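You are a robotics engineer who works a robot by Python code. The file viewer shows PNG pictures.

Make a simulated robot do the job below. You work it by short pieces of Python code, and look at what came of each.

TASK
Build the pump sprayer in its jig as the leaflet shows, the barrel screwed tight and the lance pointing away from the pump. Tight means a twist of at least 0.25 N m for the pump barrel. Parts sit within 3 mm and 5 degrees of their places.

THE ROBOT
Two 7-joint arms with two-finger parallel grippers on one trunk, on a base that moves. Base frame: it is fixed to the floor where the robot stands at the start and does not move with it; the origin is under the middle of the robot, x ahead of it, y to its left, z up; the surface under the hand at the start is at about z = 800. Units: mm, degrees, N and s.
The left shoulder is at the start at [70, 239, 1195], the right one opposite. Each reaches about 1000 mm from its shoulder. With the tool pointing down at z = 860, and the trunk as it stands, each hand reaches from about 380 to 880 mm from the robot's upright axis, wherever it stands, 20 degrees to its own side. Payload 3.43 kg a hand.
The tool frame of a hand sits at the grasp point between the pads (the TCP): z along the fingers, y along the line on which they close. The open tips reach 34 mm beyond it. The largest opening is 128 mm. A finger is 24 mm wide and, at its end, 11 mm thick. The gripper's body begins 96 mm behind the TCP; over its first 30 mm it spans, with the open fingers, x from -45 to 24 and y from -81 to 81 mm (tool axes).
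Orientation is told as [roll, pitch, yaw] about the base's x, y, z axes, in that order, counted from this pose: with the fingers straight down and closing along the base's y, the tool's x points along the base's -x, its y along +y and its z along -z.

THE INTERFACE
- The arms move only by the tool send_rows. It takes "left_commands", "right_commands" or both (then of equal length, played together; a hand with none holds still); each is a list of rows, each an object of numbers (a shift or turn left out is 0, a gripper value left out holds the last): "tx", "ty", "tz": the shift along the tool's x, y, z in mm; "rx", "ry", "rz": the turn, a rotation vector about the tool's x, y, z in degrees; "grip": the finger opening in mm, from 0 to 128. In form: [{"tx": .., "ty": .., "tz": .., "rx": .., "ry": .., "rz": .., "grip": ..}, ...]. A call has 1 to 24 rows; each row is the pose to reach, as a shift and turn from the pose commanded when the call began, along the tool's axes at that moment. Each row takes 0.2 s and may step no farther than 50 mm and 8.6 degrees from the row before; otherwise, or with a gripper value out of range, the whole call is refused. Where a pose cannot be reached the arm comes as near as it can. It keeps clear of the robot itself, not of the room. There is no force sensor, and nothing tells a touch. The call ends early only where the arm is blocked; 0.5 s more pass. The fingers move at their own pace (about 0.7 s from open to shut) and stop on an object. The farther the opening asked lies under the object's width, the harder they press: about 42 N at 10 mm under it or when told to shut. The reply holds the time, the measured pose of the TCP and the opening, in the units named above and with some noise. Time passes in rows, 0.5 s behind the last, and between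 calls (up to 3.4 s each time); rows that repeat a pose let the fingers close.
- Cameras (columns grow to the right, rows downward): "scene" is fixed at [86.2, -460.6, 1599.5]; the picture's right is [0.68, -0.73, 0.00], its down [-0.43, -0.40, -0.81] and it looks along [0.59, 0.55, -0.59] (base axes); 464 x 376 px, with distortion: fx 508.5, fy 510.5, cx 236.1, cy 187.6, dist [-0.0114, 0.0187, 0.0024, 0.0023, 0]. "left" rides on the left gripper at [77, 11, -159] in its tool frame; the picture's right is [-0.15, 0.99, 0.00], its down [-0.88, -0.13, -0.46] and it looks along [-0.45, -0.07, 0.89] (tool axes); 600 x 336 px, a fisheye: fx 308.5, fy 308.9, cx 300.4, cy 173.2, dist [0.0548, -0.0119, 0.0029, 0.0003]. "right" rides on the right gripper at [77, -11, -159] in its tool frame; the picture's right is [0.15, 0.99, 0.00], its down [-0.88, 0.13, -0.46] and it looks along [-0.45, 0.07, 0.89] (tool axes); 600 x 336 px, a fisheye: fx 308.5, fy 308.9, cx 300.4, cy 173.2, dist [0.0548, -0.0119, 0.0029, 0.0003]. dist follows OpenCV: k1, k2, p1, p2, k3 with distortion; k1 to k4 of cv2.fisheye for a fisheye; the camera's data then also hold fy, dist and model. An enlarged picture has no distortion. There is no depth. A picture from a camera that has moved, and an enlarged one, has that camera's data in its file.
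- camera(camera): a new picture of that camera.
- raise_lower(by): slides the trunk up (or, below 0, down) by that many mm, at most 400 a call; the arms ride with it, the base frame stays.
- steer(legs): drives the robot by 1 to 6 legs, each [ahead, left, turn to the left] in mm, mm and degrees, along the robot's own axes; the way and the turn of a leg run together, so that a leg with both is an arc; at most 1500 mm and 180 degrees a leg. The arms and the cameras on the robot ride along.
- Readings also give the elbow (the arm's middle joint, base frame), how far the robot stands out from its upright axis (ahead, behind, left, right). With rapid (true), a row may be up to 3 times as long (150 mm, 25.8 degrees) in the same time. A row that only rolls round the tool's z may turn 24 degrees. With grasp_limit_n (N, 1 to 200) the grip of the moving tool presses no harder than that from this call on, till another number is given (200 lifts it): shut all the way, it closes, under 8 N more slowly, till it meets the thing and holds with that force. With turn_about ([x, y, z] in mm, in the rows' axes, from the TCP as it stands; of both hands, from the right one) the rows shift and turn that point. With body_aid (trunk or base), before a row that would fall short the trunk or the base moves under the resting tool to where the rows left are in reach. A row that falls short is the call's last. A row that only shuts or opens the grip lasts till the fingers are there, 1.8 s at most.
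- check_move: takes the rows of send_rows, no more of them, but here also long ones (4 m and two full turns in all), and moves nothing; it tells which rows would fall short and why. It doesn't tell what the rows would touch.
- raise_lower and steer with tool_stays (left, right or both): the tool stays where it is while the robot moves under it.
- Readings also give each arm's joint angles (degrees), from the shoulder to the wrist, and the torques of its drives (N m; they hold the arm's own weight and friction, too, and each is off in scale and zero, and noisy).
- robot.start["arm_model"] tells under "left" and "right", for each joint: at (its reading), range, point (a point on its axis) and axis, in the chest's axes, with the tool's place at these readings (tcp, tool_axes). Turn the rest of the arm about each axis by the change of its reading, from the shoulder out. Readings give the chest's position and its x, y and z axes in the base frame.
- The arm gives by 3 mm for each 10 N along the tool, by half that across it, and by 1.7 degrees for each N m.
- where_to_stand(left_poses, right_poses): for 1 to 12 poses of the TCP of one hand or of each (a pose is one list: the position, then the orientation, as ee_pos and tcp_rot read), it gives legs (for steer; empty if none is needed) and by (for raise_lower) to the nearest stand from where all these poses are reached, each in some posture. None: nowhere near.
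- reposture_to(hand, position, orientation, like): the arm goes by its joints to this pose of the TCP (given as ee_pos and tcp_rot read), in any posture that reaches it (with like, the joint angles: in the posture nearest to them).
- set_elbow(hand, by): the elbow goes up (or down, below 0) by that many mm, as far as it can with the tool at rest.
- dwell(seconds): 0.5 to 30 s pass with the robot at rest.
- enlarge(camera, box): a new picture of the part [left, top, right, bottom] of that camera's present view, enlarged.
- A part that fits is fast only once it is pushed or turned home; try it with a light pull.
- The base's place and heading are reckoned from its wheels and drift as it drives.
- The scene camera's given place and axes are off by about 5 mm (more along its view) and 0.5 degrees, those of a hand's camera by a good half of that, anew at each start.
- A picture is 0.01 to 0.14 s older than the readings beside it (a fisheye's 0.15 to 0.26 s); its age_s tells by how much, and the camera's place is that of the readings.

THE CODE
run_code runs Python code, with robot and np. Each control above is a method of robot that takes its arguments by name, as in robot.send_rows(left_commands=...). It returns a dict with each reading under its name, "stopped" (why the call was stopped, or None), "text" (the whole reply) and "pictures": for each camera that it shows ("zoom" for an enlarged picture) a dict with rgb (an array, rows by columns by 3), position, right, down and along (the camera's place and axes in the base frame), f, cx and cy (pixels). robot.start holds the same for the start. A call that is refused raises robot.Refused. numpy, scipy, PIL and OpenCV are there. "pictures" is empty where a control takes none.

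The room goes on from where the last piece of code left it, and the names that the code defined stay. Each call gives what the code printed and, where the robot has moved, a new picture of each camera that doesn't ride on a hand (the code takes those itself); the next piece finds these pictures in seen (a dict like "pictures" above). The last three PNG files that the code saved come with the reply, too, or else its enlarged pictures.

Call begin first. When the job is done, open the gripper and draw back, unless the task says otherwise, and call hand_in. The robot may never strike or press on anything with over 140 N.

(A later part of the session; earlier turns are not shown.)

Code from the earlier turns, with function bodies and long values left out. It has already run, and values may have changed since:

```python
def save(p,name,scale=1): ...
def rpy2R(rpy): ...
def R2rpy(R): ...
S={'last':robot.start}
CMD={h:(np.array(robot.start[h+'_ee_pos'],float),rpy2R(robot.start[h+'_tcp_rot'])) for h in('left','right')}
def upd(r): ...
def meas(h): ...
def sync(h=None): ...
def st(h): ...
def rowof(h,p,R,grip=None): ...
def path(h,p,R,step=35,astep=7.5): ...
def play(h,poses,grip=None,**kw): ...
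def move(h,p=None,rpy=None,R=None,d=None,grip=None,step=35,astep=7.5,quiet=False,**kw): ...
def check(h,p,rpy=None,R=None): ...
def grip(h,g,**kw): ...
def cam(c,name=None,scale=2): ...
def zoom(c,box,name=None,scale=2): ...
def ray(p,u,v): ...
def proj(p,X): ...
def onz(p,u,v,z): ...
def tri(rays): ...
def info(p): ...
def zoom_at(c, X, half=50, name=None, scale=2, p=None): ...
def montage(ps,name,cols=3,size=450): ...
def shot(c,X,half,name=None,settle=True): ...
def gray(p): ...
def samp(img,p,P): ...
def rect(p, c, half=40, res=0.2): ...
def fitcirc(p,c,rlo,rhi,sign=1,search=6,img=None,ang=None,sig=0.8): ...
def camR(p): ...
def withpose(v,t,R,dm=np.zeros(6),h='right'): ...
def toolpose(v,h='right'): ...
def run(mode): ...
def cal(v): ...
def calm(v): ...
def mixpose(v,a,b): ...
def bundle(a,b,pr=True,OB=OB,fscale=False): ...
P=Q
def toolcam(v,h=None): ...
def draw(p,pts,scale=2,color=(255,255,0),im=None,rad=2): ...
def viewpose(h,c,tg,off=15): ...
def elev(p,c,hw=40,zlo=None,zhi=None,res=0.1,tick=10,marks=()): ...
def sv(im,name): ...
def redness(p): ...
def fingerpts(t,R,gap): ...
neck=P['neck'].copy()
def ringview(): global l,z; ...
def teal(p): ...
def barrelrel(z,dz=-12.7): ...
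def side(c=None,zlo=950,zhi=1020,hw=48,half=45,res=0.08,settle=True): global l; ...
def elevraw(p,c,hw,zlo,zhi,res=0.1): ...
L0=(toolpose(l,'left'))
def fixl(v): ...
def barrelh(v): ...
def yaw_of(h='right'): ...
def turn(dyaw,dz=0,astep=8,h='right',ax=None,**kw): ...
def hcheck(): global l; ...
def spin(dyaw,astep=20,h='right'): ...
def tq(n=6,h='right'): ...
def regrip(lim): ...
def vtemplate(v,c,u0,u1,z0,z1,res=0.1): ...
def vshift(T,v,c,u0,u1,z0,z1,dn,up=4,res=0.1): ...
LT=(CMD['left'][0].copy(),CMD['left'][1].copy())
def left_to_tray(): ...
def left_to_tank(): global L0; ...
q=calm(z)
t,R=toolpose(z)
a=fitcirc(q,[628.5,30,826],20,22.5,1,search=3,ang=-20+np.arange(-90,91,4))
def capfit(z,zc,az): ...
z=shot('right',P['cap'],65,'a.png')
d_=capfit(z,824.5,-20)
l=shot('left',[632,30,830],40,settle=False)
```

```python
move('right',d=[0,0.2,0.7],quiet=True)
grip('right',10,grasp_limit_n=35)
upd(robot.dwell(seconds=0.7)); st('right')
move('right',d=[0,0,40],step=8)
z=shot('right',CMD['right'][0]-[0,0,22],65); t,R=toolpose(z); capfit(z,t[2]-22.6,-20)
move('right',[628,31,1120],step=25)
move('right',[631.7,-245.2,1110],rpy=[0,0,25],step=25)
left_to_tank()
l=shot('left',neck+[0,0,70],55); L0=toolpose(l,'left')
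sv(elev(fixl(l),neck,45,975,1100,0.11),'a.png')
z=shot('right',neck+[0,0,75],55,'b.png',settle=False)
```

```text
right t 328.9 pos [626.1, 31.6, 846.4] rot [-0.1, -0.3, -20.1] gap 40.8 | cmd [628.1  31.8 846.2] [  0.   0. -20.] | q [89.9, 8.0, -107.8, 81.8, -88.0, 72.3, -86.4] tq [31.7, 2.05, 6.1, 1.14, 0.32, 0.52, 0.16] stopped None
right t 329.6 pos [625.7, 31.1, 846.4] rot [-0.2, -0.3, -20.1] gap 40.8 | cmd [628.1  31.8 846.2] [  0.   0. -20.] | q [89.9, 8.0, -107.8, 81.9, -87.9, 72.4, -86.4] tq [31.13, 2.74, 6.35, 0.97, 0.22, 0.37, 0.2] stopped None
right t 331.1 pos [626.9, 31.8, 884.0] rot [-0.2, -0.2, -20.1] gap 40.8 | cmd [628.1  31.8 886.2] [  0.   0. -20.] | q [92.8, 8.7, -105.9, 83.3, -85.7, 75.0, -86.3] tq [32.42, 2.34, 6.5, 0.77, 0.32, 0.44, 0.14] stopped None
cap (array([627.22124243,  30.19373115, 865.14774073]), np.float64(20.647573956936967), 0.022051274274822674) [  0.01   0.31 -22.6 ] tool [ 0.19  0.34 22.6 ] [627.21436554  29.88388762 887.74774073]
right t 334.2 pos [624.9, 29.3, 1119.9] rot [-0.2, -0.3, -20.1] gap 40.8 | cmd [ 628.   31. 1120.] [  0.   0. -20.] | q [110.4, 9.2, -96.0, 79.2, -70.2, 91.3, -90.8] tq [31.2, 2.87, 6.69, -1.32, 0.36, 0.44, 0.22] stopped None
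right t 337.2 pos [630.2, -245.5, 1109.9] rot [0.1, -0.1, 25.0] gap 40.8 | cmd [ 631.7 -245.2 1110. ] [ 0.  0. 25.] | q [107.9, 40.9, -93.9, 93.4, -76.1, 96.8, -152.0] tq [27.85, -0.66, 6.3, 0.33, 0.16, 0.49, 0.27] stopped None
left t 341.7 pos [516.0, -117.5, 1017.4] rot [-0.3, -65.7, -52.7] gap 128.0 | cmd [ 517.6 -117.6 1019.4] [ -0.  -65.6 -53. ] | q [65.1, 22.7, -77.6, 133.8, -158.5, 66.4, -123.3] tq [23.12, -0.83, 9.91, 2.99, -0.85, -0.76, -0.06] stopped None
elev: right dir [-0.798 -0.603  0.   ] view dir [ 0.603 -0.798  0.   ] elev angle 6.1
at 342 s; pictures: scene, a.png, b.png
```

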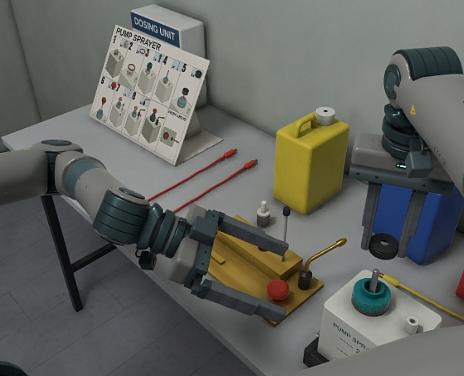

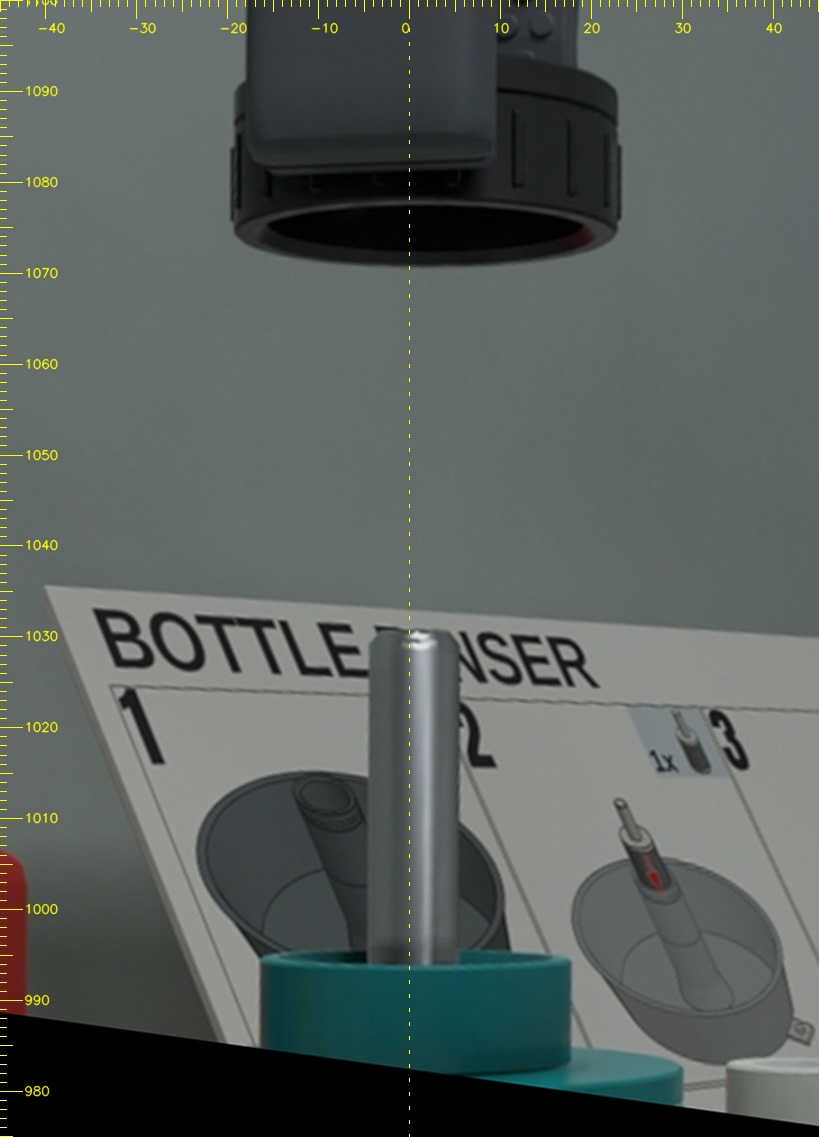

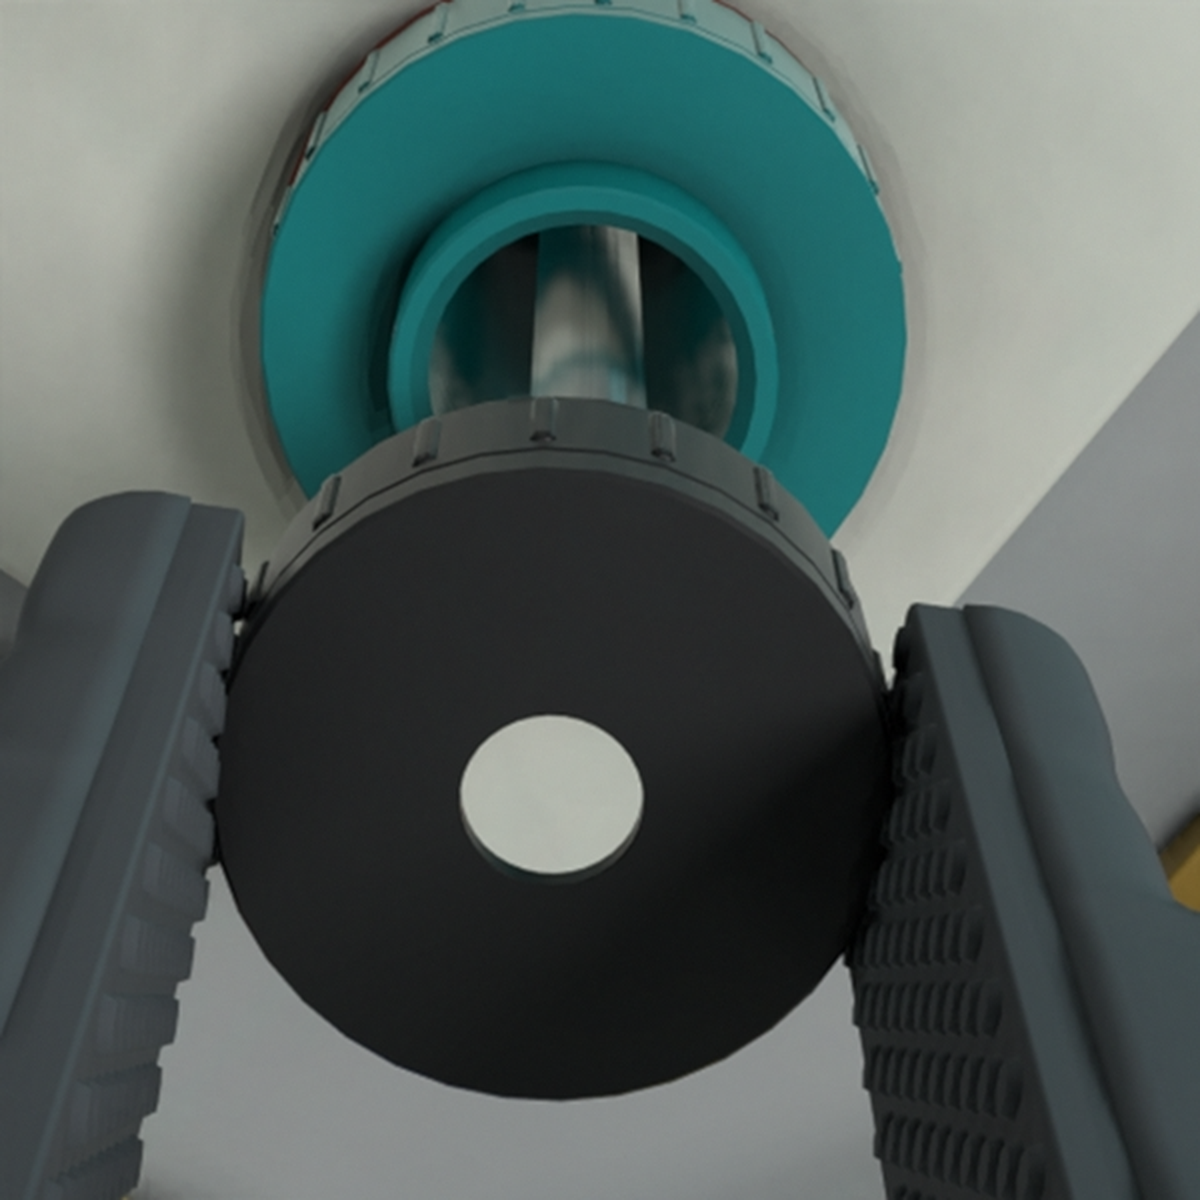

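```python
move('right',d=[0.5,0.4,-52],step=8)
l=shot('left',neck+[0,0,35],38)
sv(elev(fixl(l),neck,35,975,1045,0.07),'a.png')
z=shot('right',neck+[0,0,45],55,'b.png',settle=False); q=calm(z); t,R=toolpose(z)
dcap=capfit(z,t[2]-22.6,25)
b=fitcirc(q,[t[0],t[1],981.7],28.2,29,-1,img=teal(z),search=3,ang=25+180+np.r_[np.arange(-110,-65,3),np.arange(65,110,3)]); print('collar',b,b[0]-t)
lat=np.array([-np.sin(np.radians(25)),np.cos(np.radians(25)),0]); print((b[0]-t-dcap)@lat)
```

```text
right t 344.8 pos [630.7, -245.7, 1058.2] rot [0.1, -0.1, 24.9] gap 40.8 | cmd [ 632.2 -244.8 1058. ] [ 0.  0. 25.] | q [104.4, 41.5, -95.8, 96.0, -79.1, 92.4, -150.7] tq [26.57, -0.29, 6.54, -0.51, 0.3, 0.4, 0.29] stopped None
elev: right dir [-0.798 -0.603  0.   ] view dir [ 0.603 -0.798  0.   ] elev angle 6.1
cap (array([ 631.14946223, -246.68057177, 1036.0127124 ]), np.float64(20.683116446630226), 0.02436091457422762) [ -0.26   0.47 -22.6 ] tool [ 0.1   0.45 22.6 ] [ 631.40499829 -247.1503957  1058.6127124 ]
collar (array([ 629.93286477, -247.2264575 ,  981.7       ]), np.float64(28.81853690772324), 0.05672850410518748) [ -1.47213351  -0.0760618  -76.9127124 ]
0.019415819276009903
at 345 s; pictures: scene, a.png, b.png
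```

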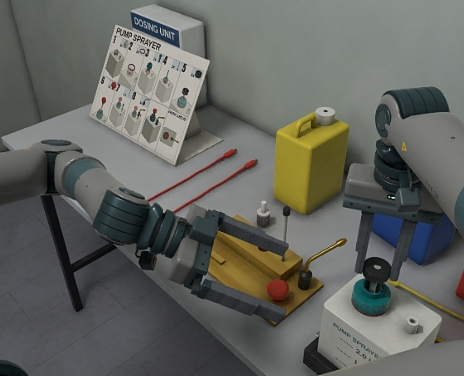

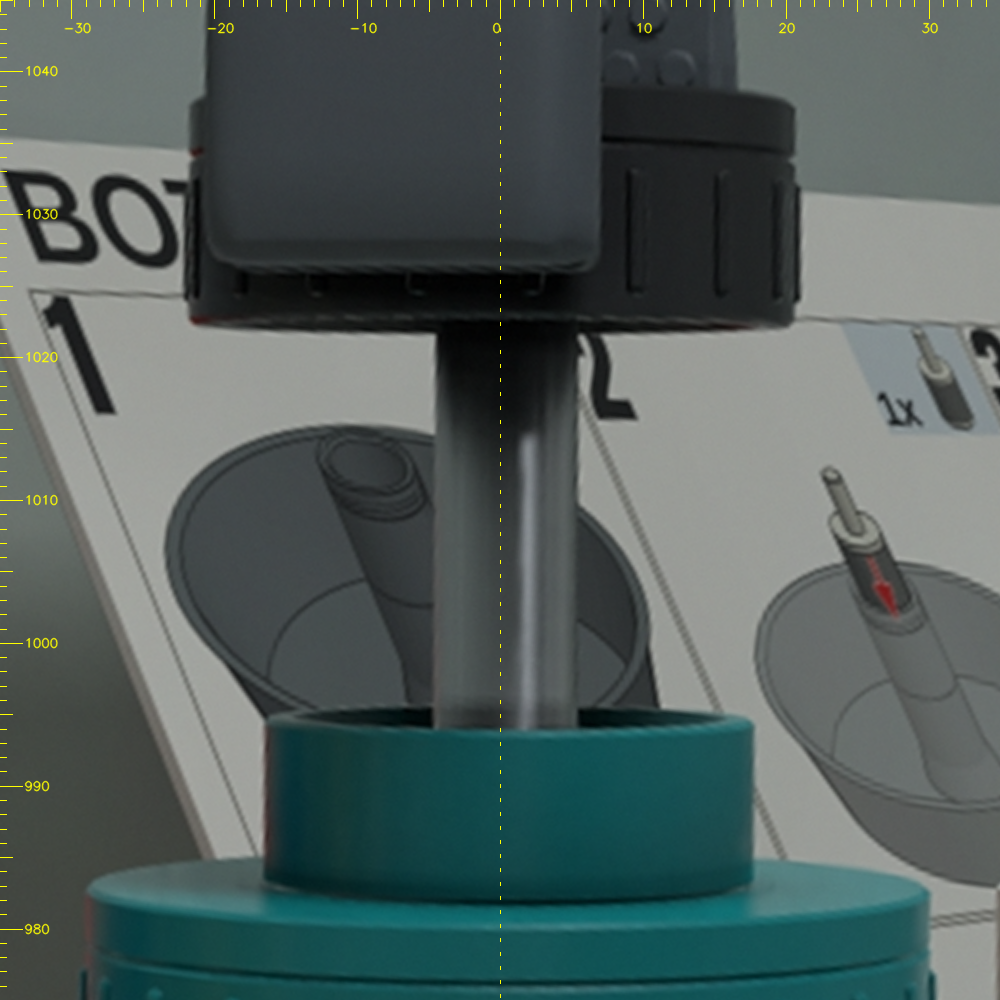

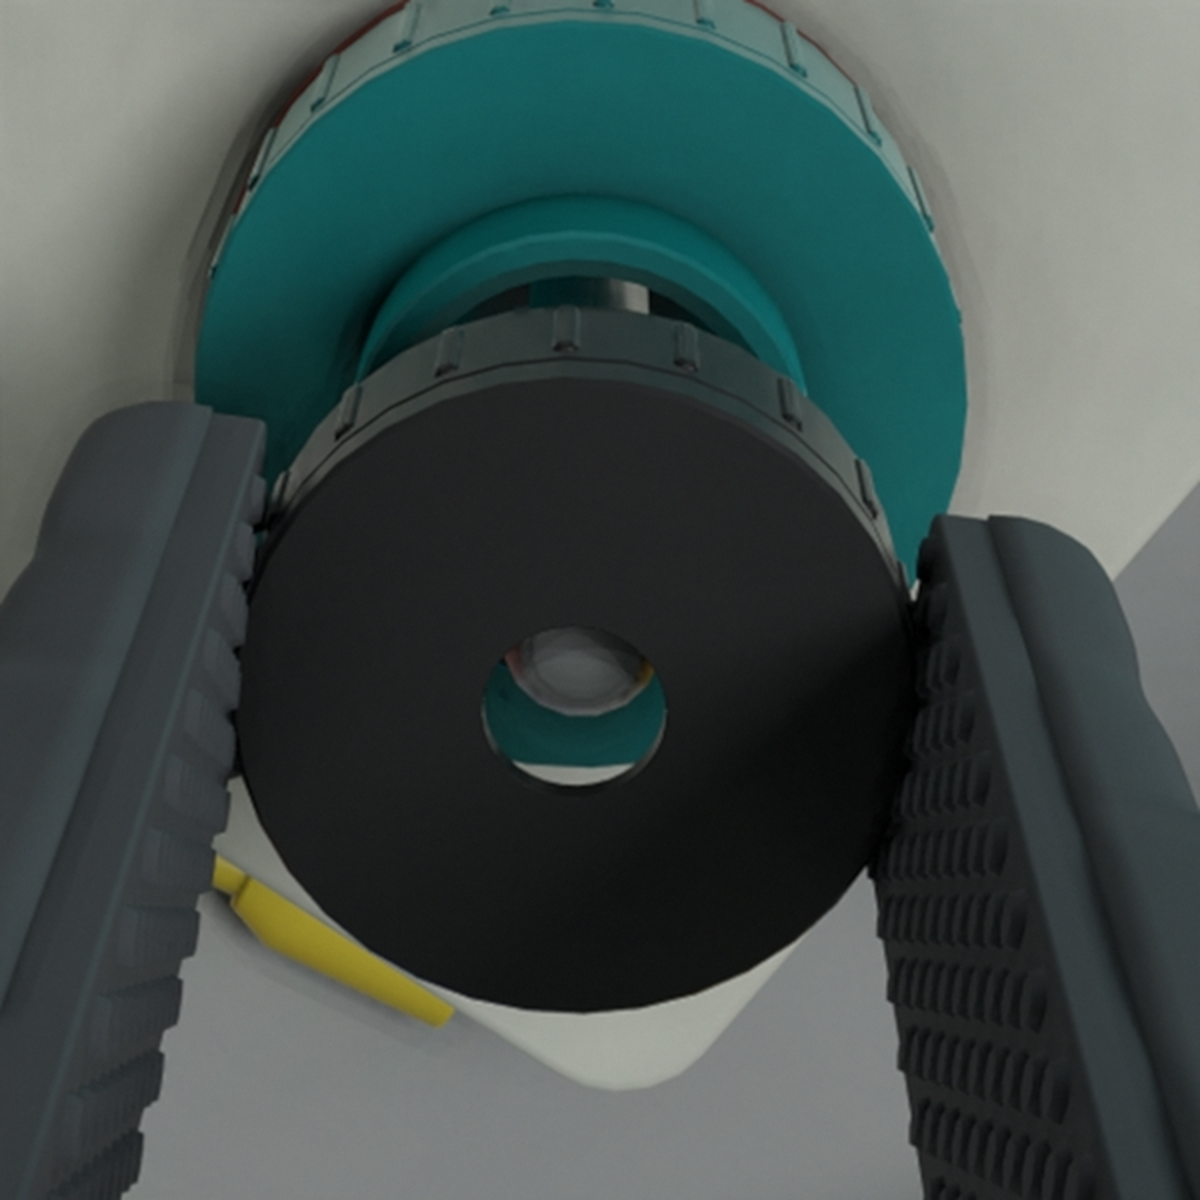

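```python
move('right',d=[-1.05,-0.3,0],quiet=True)
move('right',d=[0,0,-10],step=1.5)
if S['last']['right_ee_pos'][2]-CMD['right'][0][2]<3: move('right',d=[0,0,-15.5],step=3)
l=shot('left',neck+[0,0,35],38)
sv(elev(fixl(l),neck,35,975,1045,0.07),'a.png')
z=shot('right',neck+[0,0,30],55,'b.png',settle=False); q=calm(z); t,R=toolpose(z)
dcap=capfit(z,t[2]-22.6,25)
```

```text
right t 347.5 pos [628.8, -245.9, 1049.5] rot [0.1, -0.1, 25.0] gap 40.8 | cmd [ 631.2 -245.1 1048. ] [ 0.  0. 25.] | q [103.6, 41.8, -96.0, 96.6, -79.7, 91.7, -150.4] tq [26.48, 0.17, 6.49, 1.09, 0.18, 0.23, 0.34] stopped None
right t 349.3 pos [627.7, -246.7, 1033.7] rot [0.1, -0.1, 25.0] gap 40.8 | cmd [ 631.2 -245.1 1032.5] [ 0.  0. 25.] | q [102.3, 42.1, -96.3, 97.3, -80.9, 90.5, -150.1] tq [27.62, 0.33, 6.98, 1.02, 0.27, 0.41, 0.1] stopped None
elev: right dir [-0.798 -0.603  0.   ] view dir [ 0.603 -0.798  0.   ] elev angle 6.1
cap (array([ 627.77771766, -248.89653748, 1010.66348069]), np.float64(20.66228895410948), 0.024752949896001297) [ -0.26   0.39 -22.6 ] tool [ 0.13  0.41 22.6 ] [ 628.04126813 -249.28878062 1033.26348069]
at 350 s; pictures: scene, a.png, b.png
```

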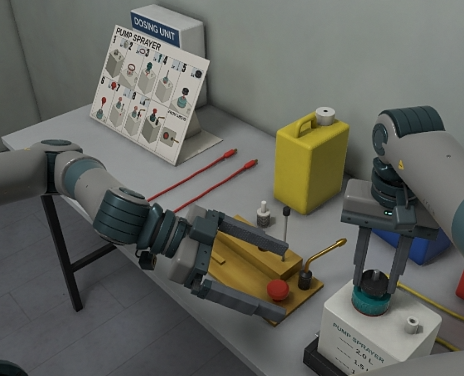

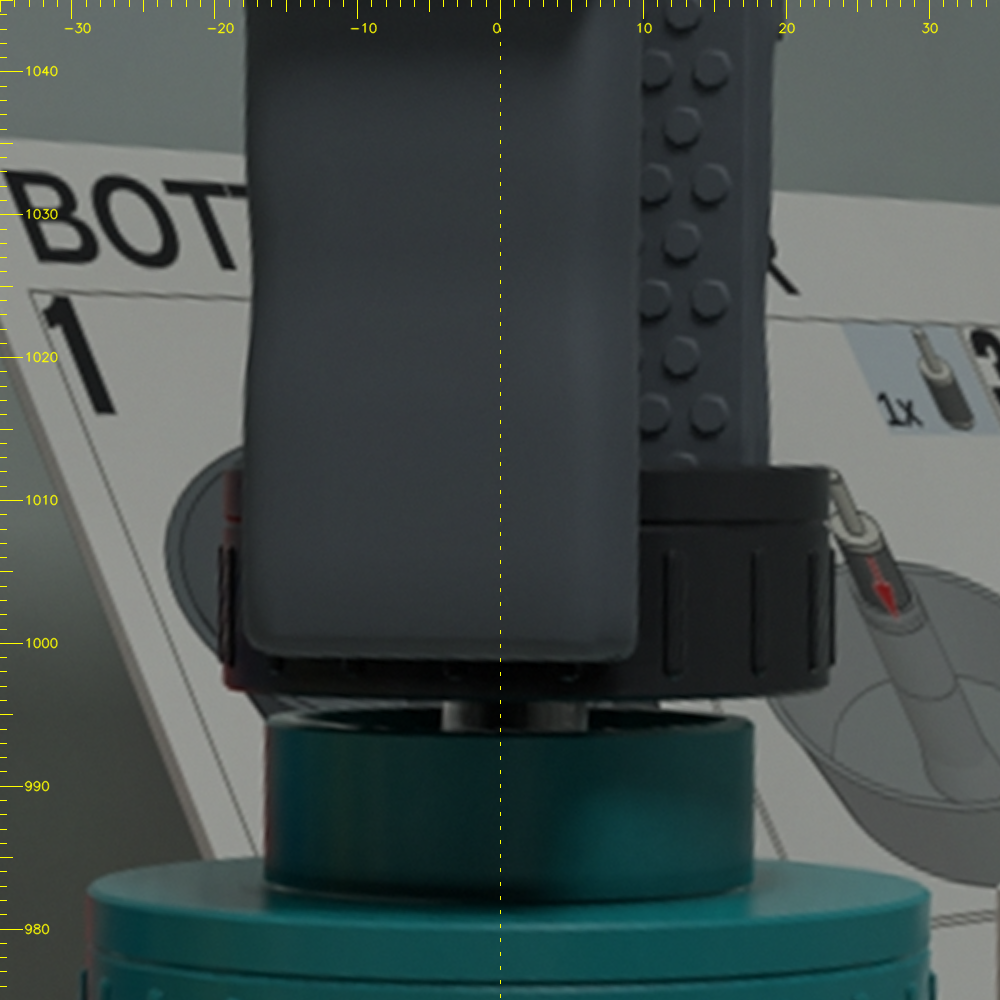

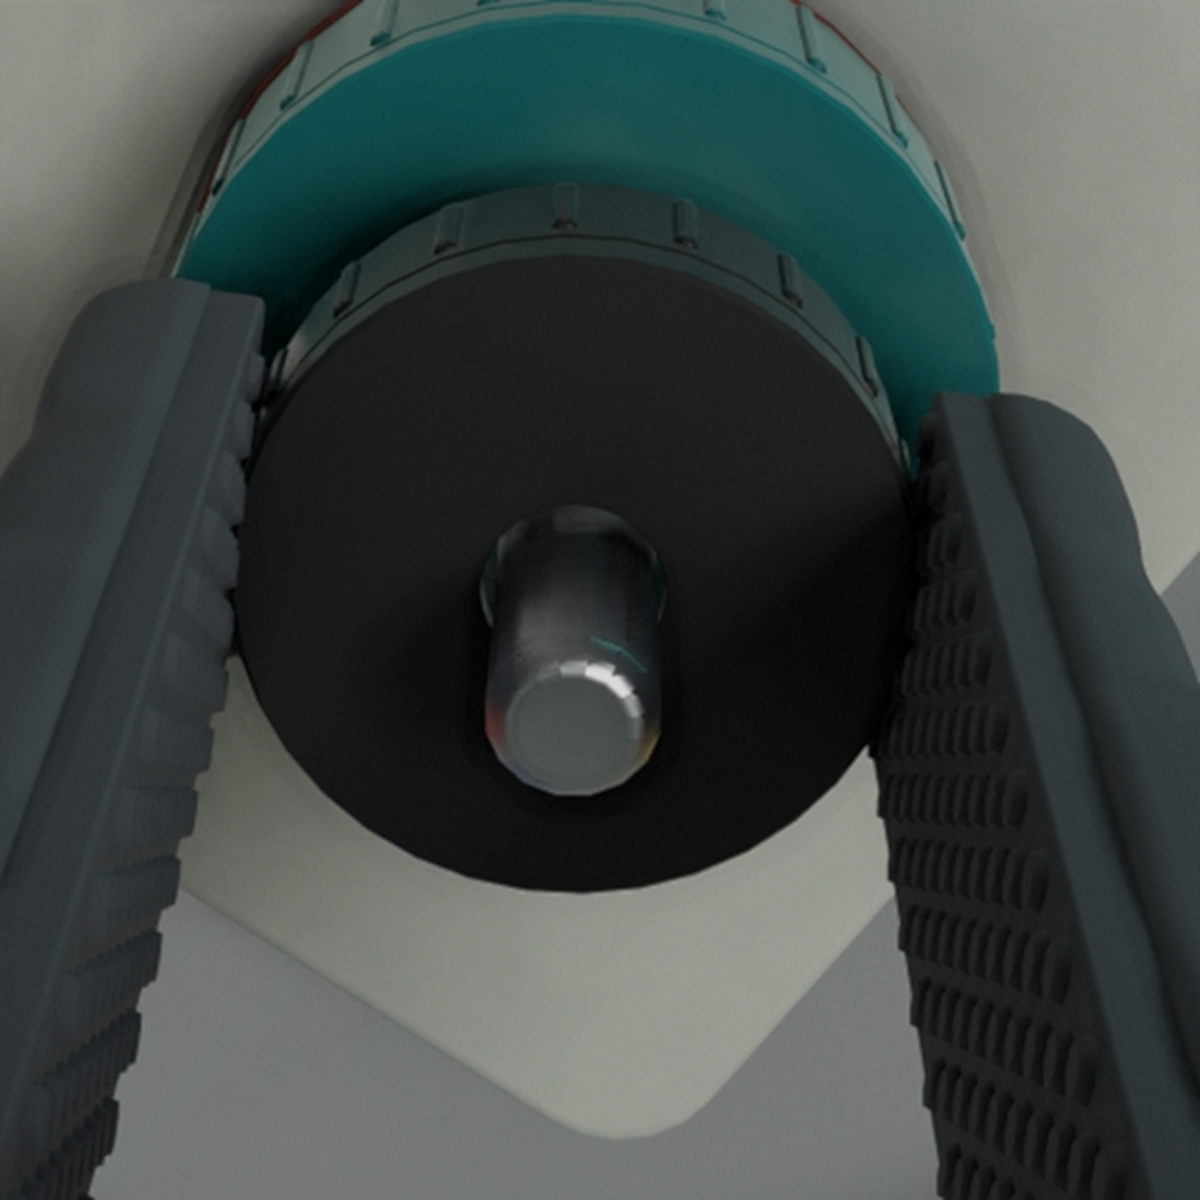

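```python
T0=vtemplate(l,neck,-21,12,997,1013)   # finger and cap
T1=vtemplate(l,neck,11,22,999,1013)    # cap only
z0=CMD['right'][0][2]
move('right',d=[0.85,0.3,0],quiet=True)
def stepdown(dzs,Ts,c,cz,half,maxlag=2.5,dn=22):
    global l
    for dz_ in dzs:
        move('right',d=[0,0,dz_],step=1.0,quiet=True)
        if S['stop']: break
        l=shot('left',[c[0],c[1],cz],half); ss=[vshift(T,l,c,*b,dn) for T,b in Ts]; dz=CMD['right'][0][2]-z0
        r=S['last']; print('cmd',round(dz,1),'seen',[tuple(map(float,s_)) for s_ in ss],'lag',round(ss[0][0]-dz,2),r['right_ee_pos'],r['right_joint torques'])
        if ss[0][0]-dz>maxlag: break
Ts=[(T1,(11,22,999,1013)),(T0,(-21,12,997,1013))]
stepdown([-1,-3,-3,-2,-2,-2,-2,-2],Ts,neck,1000,38)
sv(elev(fixl(l),neck,35,965,1035,0.07),'a.png')
```

```text
cmd -1.0 seen [(-0.4, -1.6, 0.99), (-0.4, -1.5, 0.91)] lag 0.6 [629.2, -245.3, 1032.3] [26.98, -1.01, 6.92, 0.75, 0.23, 0.23, 0.32]
cmd -4.0 seen [(-4.1, -1.3, 0.98), (-4.3, -1.2, 0.88)] lag -0.1 [629.8, -247.7, 1029.3] [27.0, -0.38, 6.98, 0.18, 0.24, 0.33, 0.27]
cmd -7.0 seen [(-7.1, -1.8, 0.95), (-7.6, -1.6, 0.82)] lag -0.1 [629.9, -244.8, 1026.7] [26.92, -1.12, 6.22, 0.38, 0.16, 0.33, 0.12]
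cmd -9.0 seen [(-9.2, -1.1, 0.91), (-9.6, -0.8, 0.8)] lag -0.2 [630.1, -246.8, 1024.3] [27.41, -0.08, 6.76, 0.53, 0.25, 0.53, 0.25]
cmd -11.0 seen [(-11.4, -1.7, 0.89), (-11.9, -1.5, 0.73)] lag -0.4 [629.7, -247.3, 1023.3] [27.44, -1.24, 6.51, 0.19, 0.22, 0.35, 0.26]
cmd -13.0 seen [(-13.9, -2.0, 0.88), (-14.7, -1.9, 0.79)] lag -0.9 [630.5, -245.3, 1019.9] [27.97, -0.82, 7.04, 0.0, 0.09, 0.25, 0.29]
cmd -15.0 seen [(-14.0, -2.0, 0.84), (-14.8, -2.0, 0.79)] lag 1.0 [630.0, -245.3, 1020.0] [24.02, -0.96, 5.29, 1.39, 0.41, -0.37, 0.19]
cmd -17.0 seen [(-14.1, -2.0, 0.85), (-15.0, -1.9, 0.79)] lag 2.9 [630.0, -245.3, 1020.0] [22.09, -2.02, 4.53, 0.87, 0.6, -0.19, 0.25]
elev: right dir [-0.798 -0.603  0.   ] view dir [ 0.603 -0.798  0.   ] elev angle 6.1
at 360 s; pictures: scene, a.png
```

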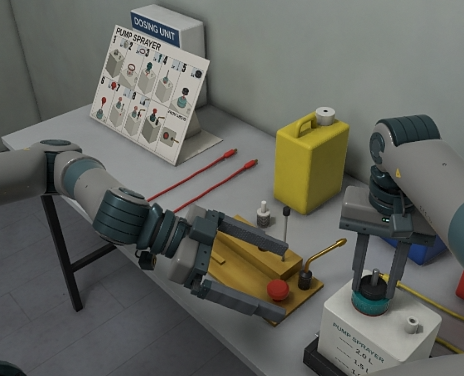

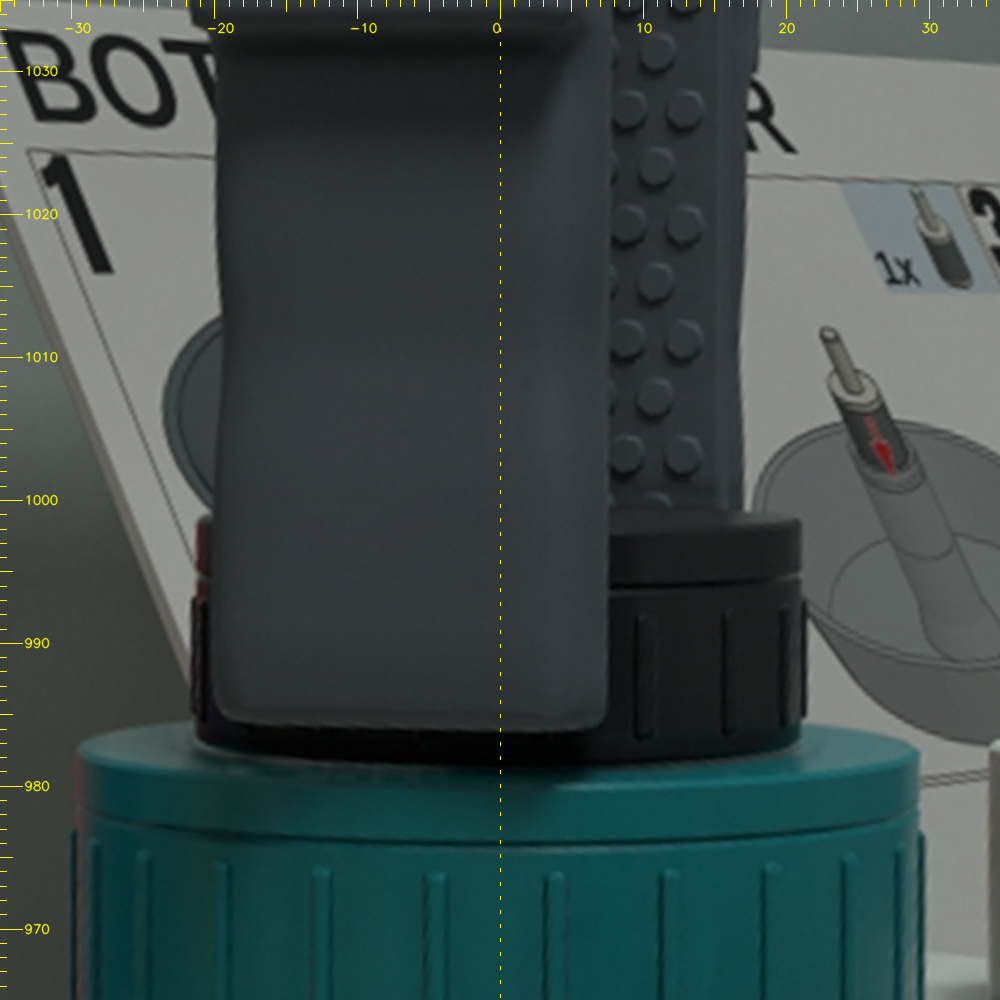

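```python
Tc=vtemplate(l,neck,11,22,986,1000); bc=(11,22,986,1000)
Tb=vtemplate(l,neck,0,31,966,980); bb=(0,31,966,980)
def track(lst,c,cz,half,dn=6,up=8):
    global l
    l=shot('left',[c[0],c[1],cz],half); r=S['last']
    print('cmd z',round(CMD['right'][0][2],1),[tuple(map(float,vshift(T,l,c,*b,dn,up))) for T,b in lst],r['right_ee_pos'],r['right_joint torques'],r['right_finger_gap'])
for dz in (-3,5,2,1.5,1.5):
    move('right',d=[0,0,dz],step=1,quiet=True); track([(Tc,bc),(Tb,bb)],neck,990,38)
sv(elev(fixl(l),neck,35,950,1020,0.07),'a.png')
```

```text
cmd z 1012.5 [(-0.2, -0.2, 0.99), (-0.2, -0.3, 0.99)] [630.1, -245.3, 1020.0] [18.16, -1.29, 3.05, 1.22, 0.01, -0.57, 0.16] 40.6
cmd z 1017.5 [(0.0, -0.1, 0.99), (0.0, -0.1, 0.99)] [630.5, -245.3, 1020.1] [25.12, -0.33, 5.6, 0.95, 0.15, -0.28, 0.23] 40.6
cmd z 1019.5 [(0.4, -0.2, 0.99), (0.4, -0.1, 0.99)] [630.9, -247.1, 1019.9] [26.69, -0.14, 6.63, 0.47, 0.14, 0.21, 0.23] 40.6
cmd z 1021.0 [(1.4, 0.5, 0.97), (1.6, 0.5, 0.98)] [629.3, -245.9, 1021.1] [29.79, 0.26, 7.7, 0.57, 0.25, 0.25, 0.31] 40.6
cmd z 1022.5 [(2.5, 0.2, 0.96), (2.8, 0.2, 0.98)] [630.9, -246.7, 1021.7] [29.37, -0.69, 7.13, 0.19, 0.2, 0.27, 0.2] 40.6
elev: right dir [-0.798 -0.603  0.   ] view dir [ 0.603 -0.798  0.   ] elev angle 6.1
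at 366 s; pictures: scene, a.png
```

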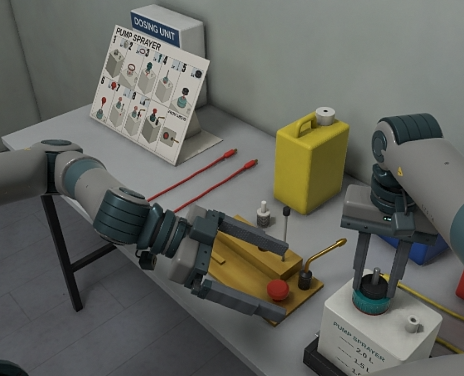

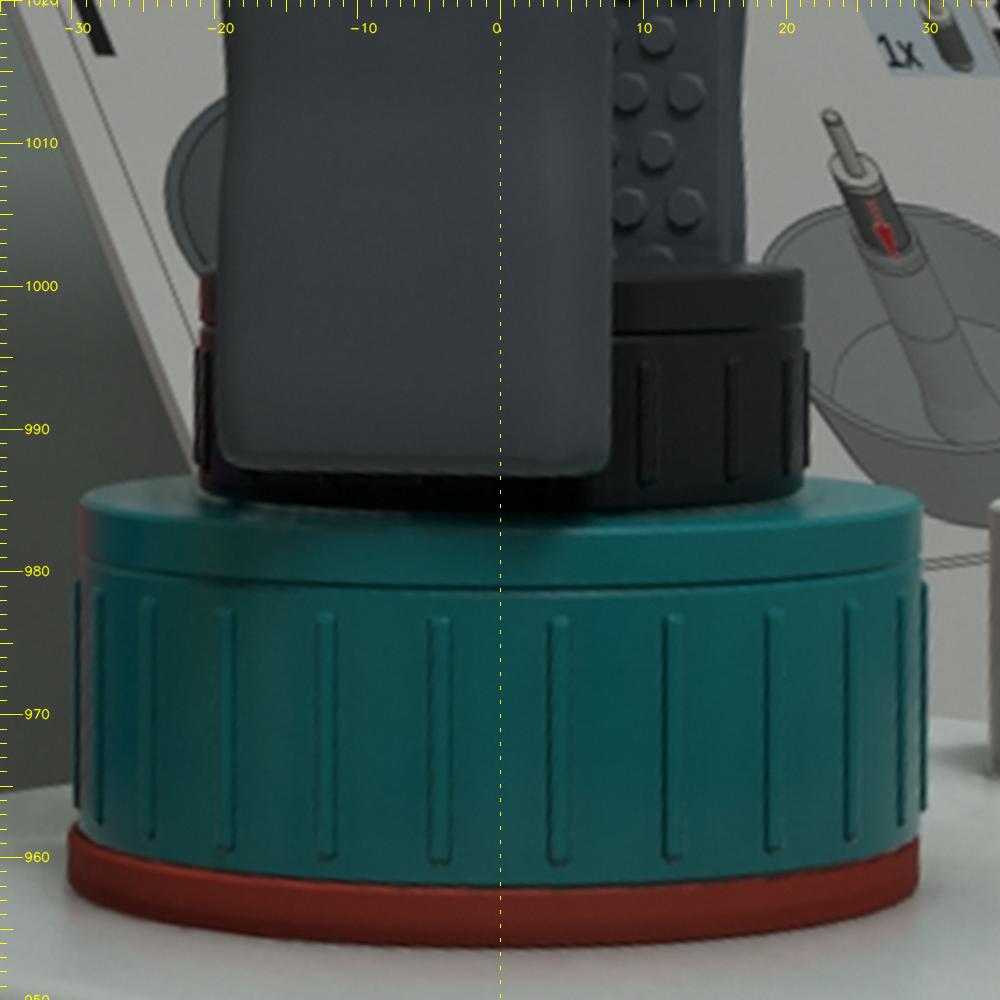

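```python
move('right',d=[0,0,-5],step=0.8,quiet=True); track([(Tc,bc),(Tb,bb)],neck,990,38)
move('right',d=[0,0,1],step=1,quiet=True)
grip('right',62)
move('right',d=[0,0,90],step=15)
track([(Tc,bc),(Tb,bb)],neck,990,45)
sv(elev(fixl(l),neck,40,945,1035,0.08),'a.png')
left_to_tray()
move('right',[638.5,-54,1090],rpy=[0,0,28],step=30)
move('right',[638.5,-54,945],step=20)
z=shot('right',P['knob'],55,'b.png'); q=calm(z); t,R=toolpose(z)
a=fitcirc(q,[637.7,-54.7,836],21,23.5,-1,img=redness(z),search=3,ang=28+np.arange(-90,91,4)); print(a,np.round(a[0]-t,2),t)
l=shot('left',[637,-55,840],45,settle=False)
sv(elev(calm(l),P['knob'],50,795,920,0.11),'c.png')
```

```text
cmd z 1017.5 [(0.2, 0.0, 0.99), (0.3, 0.0, 0.99)] [629.8, -245.4, 1019.8] [25.36, -0.69, 6.07, 0.2, 0.04, 0.0, 0.21] 40.6
right t 369.3 pos [629.5, -245.6, 1018.0] rot [0.1, 0.0, 24.8] gap 61.5 | cmd [ 632.  -244.8 1018.5] [ 0.  0. 25.] | q [100.8, 42.0, -96.3, 97.4, -82.3, 89.7, -150.0] tq [27.79, 0.0, 6.93, 0.67, 0.24, 0.34, 0.22] stopped None
right t 371.1 pos [629.0, -246.4, 1108.5] rot [0.1, 0.0, 24.8] gap 61.5 | cmd [ 632.  -244.8 1108.5] [ 0.  0. 25.] | q [107.5, 40.9, -93.2, 94.0, -76.4, 97.1, -151.4] tq [27.35, -1.22, 6.5, -0.39, 0.29, 0.49, 0.18] stopped None
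cmd z 1108.5 [(-0.3, 0.4, 0.89), (0.2, 0.4, 0.97)] [629.0, -246.4, 1108.7] [26.85, -0.73, 7.0, -0.27, 0.24, 0.34, 0.26] 61.5
elev: right dir [-0.798 -0.603  0.   ] view dir [ 0.603 -0.798  0.   ] elev angle 6.1
left t 376.2 pos [497.4, 240.3, 899.9] rot [-0.4, -60.7, -48.0] gap 128.0 | cmd [499. 239. 899.] [ -0.  -60.7 -48. ] | q [52.1, 78.0, -83.0, 133.4, -151.0, 16.3, -141.9] tq [11.7, 11.24, 8.72, 3.51, -0.31, -0.79, -0.06] stopped None
right t 379.0 pos [636.2, -55.4, 1089.3] rot [-0.2, -0.1, 27.9] gap 61.5 | cmd [ 638.5  -54.  1090. ] [ 0.  0. 28.] | q [105.1, 19.6, -93.0, 86.4, -76.2, 92.9, -141.1] tq [31.42, 2.06, 6.84, -0.17, 0.16, 0.36, 0.13] stopped None
right t 381.1 pos [636.2, -54.8, 945.3] rot [-0.2, -0.1, 27.9] gap 61.5 | cmd [638.5 -54.  945. ] [ 0.  0. 28.] | q [94.4, 20.1, -99.4, 90.0, -86.2, 82.1, -138.6] tq [30.47, 2.08, 6.93, 1.09, 0.12, 0.28, 0.31] stopped None
(array([639.56985828, -54.55626607, 836.        ]), np.float64(21.996306512756558), 0.03398219846724615) [   1.57    1.27 -108.99] [638.0005982  -55.83109045 944.98839417]
elev: right dir [-0.868 -0.497  0.   ] view dir [ 0.497 -0.868  0.   ] elev angle 7.7
at 382 s; pictures: scene, a.png, b.png, c.png
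```

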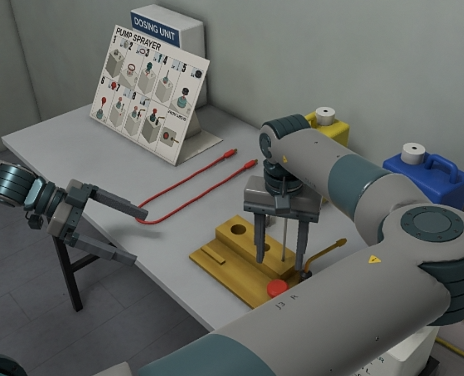

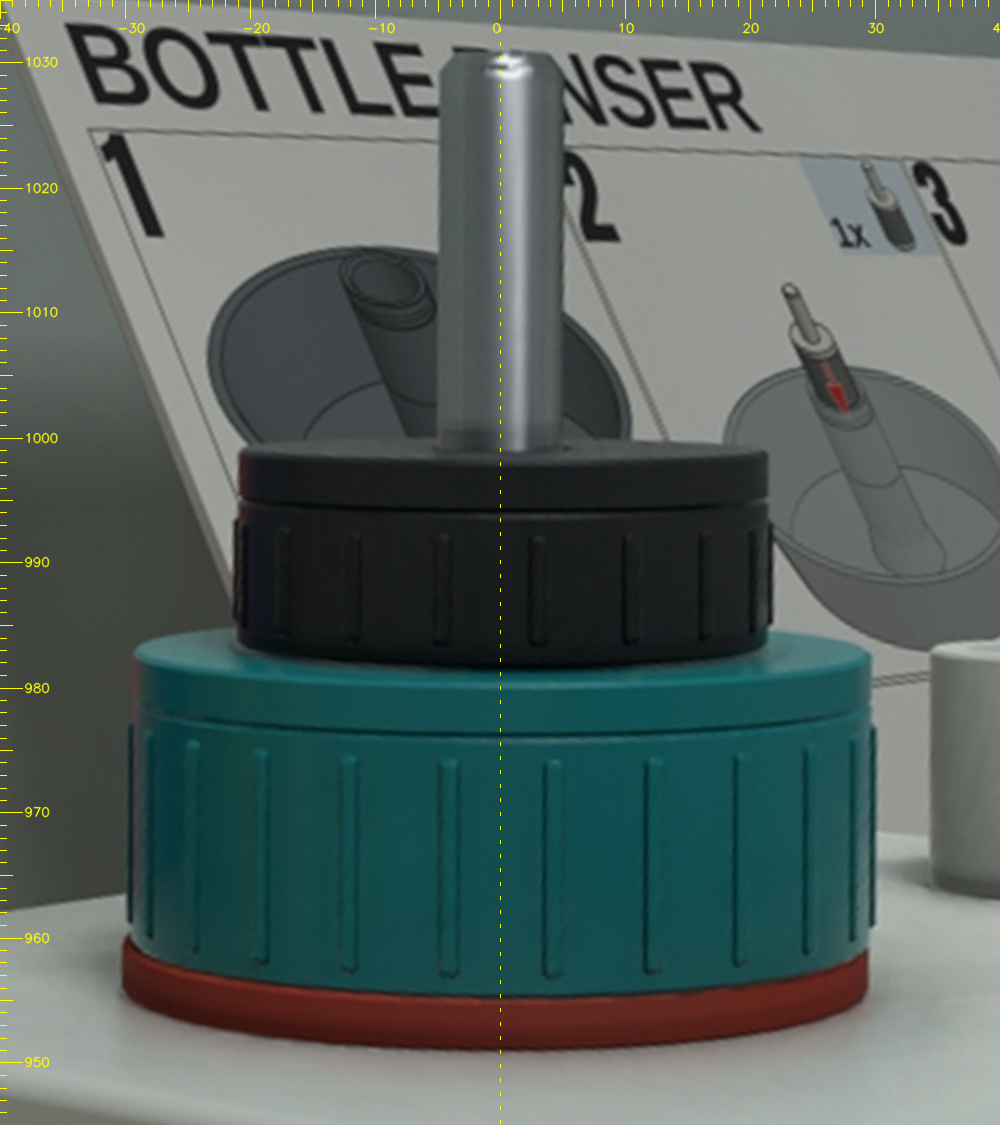

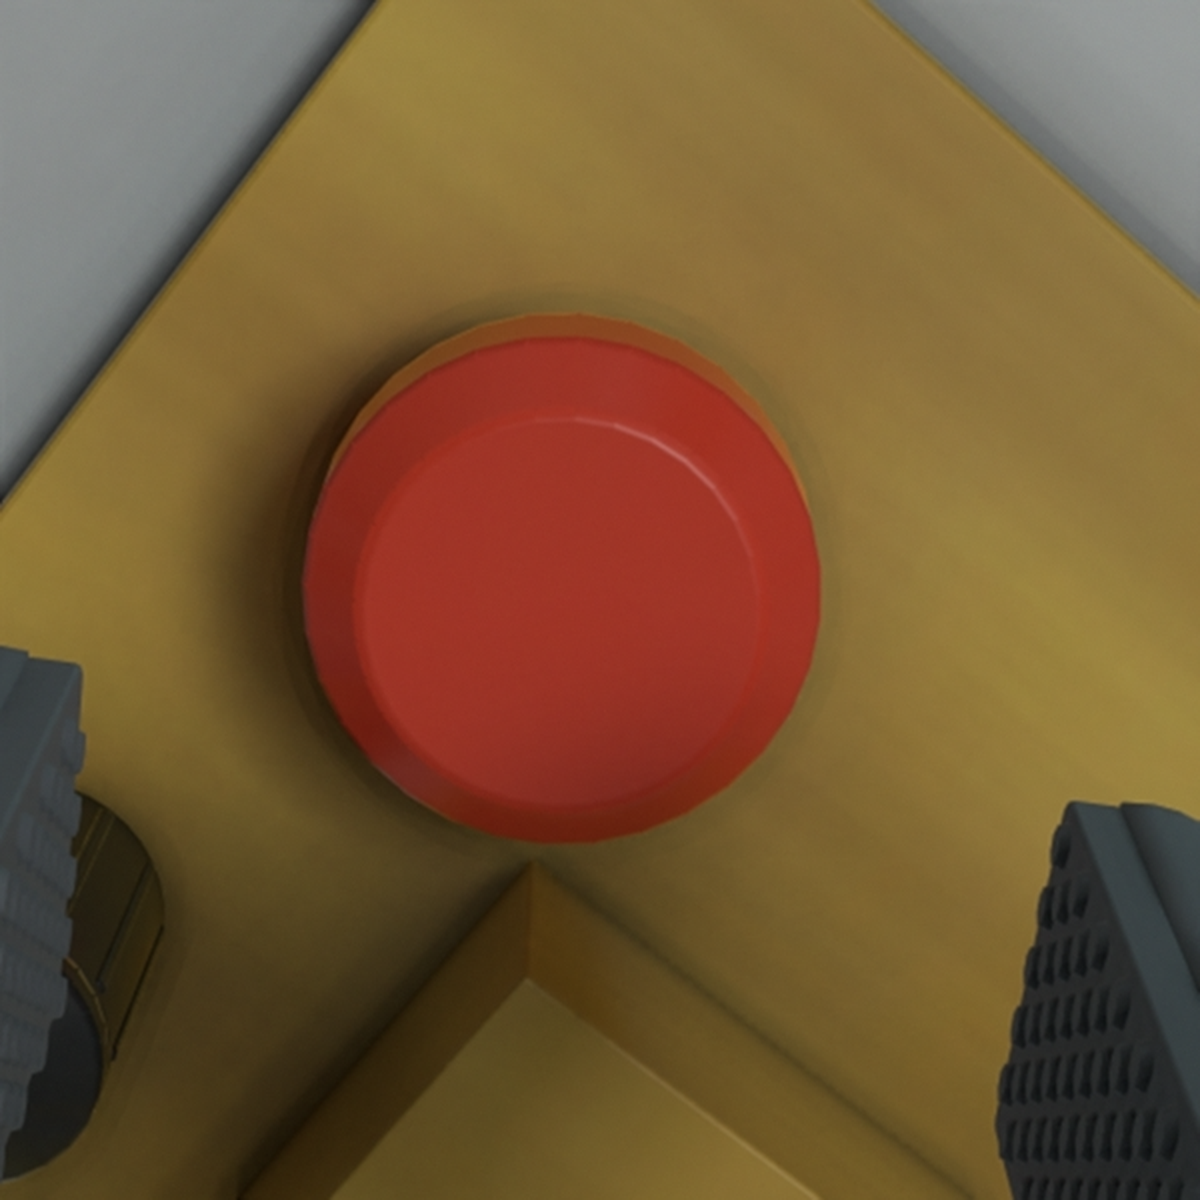

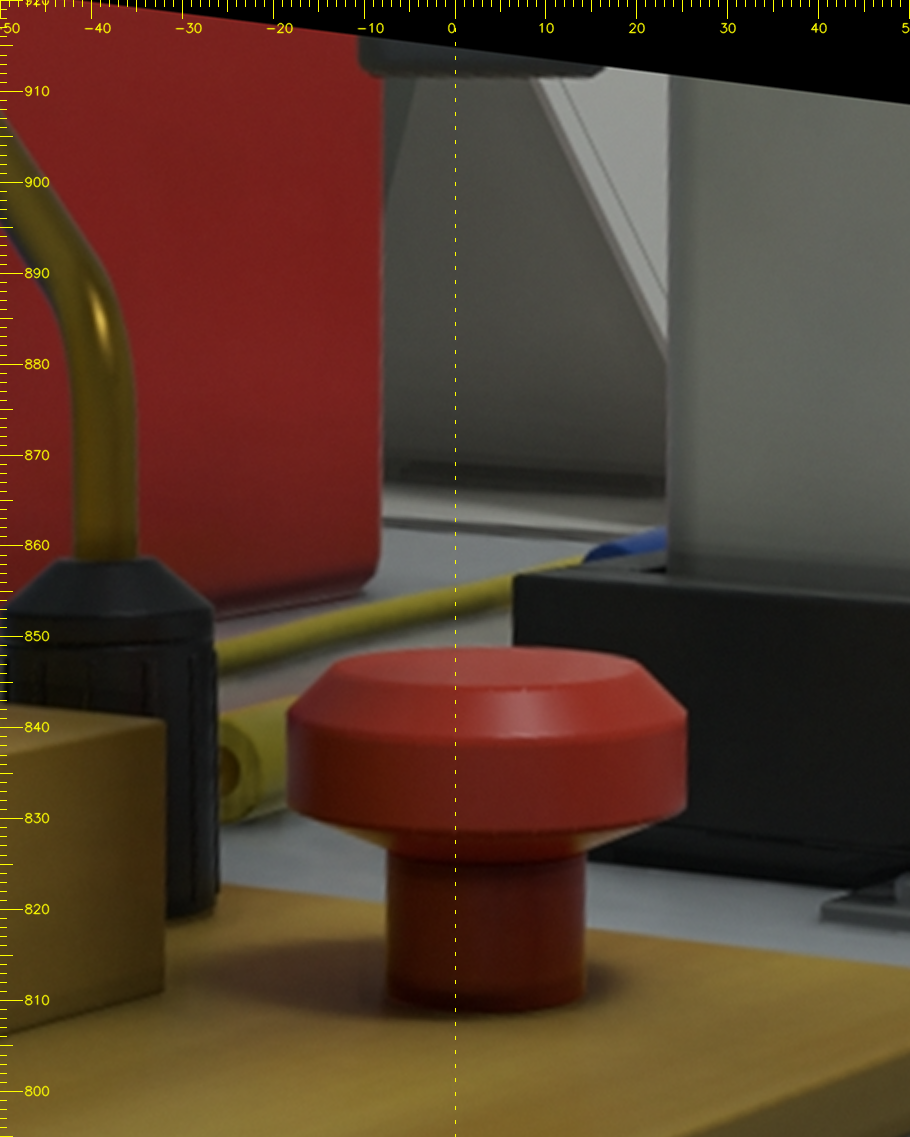

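```python
def knobfit(z,zc,az):
    q=calm(z); t,R=toolpose(z)
    a=fitcirc(q,[t[0],t[1],zc],21.2,22.4,-1,img=redness(z),search=3,ang=az+np.r_[np.arange(-55,56,3),np.arange(130,231,3)]); print('knob',a,np.round(a[0]-t,2),'tool',np.round(R.T@(a[0]-t),2),t); return a[0]-t
move('right',d=[0.5,0.4,-55],step=12)
z=shot('right',P['knob'],55); d_=knobfit(z,840,28)
move('right',d=[d_[0]+0.15,d_[1]-0.3,-34.5],step=7)
z=shot('right',P['knob'],70,'a.png'); d_=knobfit(z,840,28)
cam('left','b.png')
```

```text
right t 383.0 pos [638.7, -55.0, 891.2] rot [-0.2, -0.1, 27.9] gap 61.5 | cmd [639.  -53.6 890. ] [ 0.  0. 28.] | q [90.1, 19.5, -101.2, 88.5, -90.0, 78.7, -138.9] tq [30.74, 2.57, 7.03, 1.61, 0.15, 0.28, 0.21] stopped None
knob (array([637.05034056, -55.99936614, 840.        ]), np.float64(21.730371165341644), 0.030693543374265886) [ -1.72   0.43 -50.27] tool [ 1.42  1.32 50.27] [638.77477383 -56.43264179 890.27478381]
right t 385.0 pos [634.4, -56.1, 854.4] rot [-0.2, 0.0, 27.9] gap 61.5 | cmd [637.4 -53.5 855.5] [ 0.  0. 28.] | q [87.3, 19.2, -102.4, 87.9, -92.5, 76.5, -138.6] tq [29.68, 0.94, 6.76, 1.94, 0.12, 0.28, 0.21] stopped None
knob (array([636.84539318, -56.0308531 , 840.        ]), np.float64(21.649600693121812), 0.03424803282316802) [  0.93  -0.13 -15.07] tool [-0.74 -0.53 15.08] [635.91119425 -55.9055672  855.07468328]
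at 386 s; pictures: scene, a.png, b.png
```

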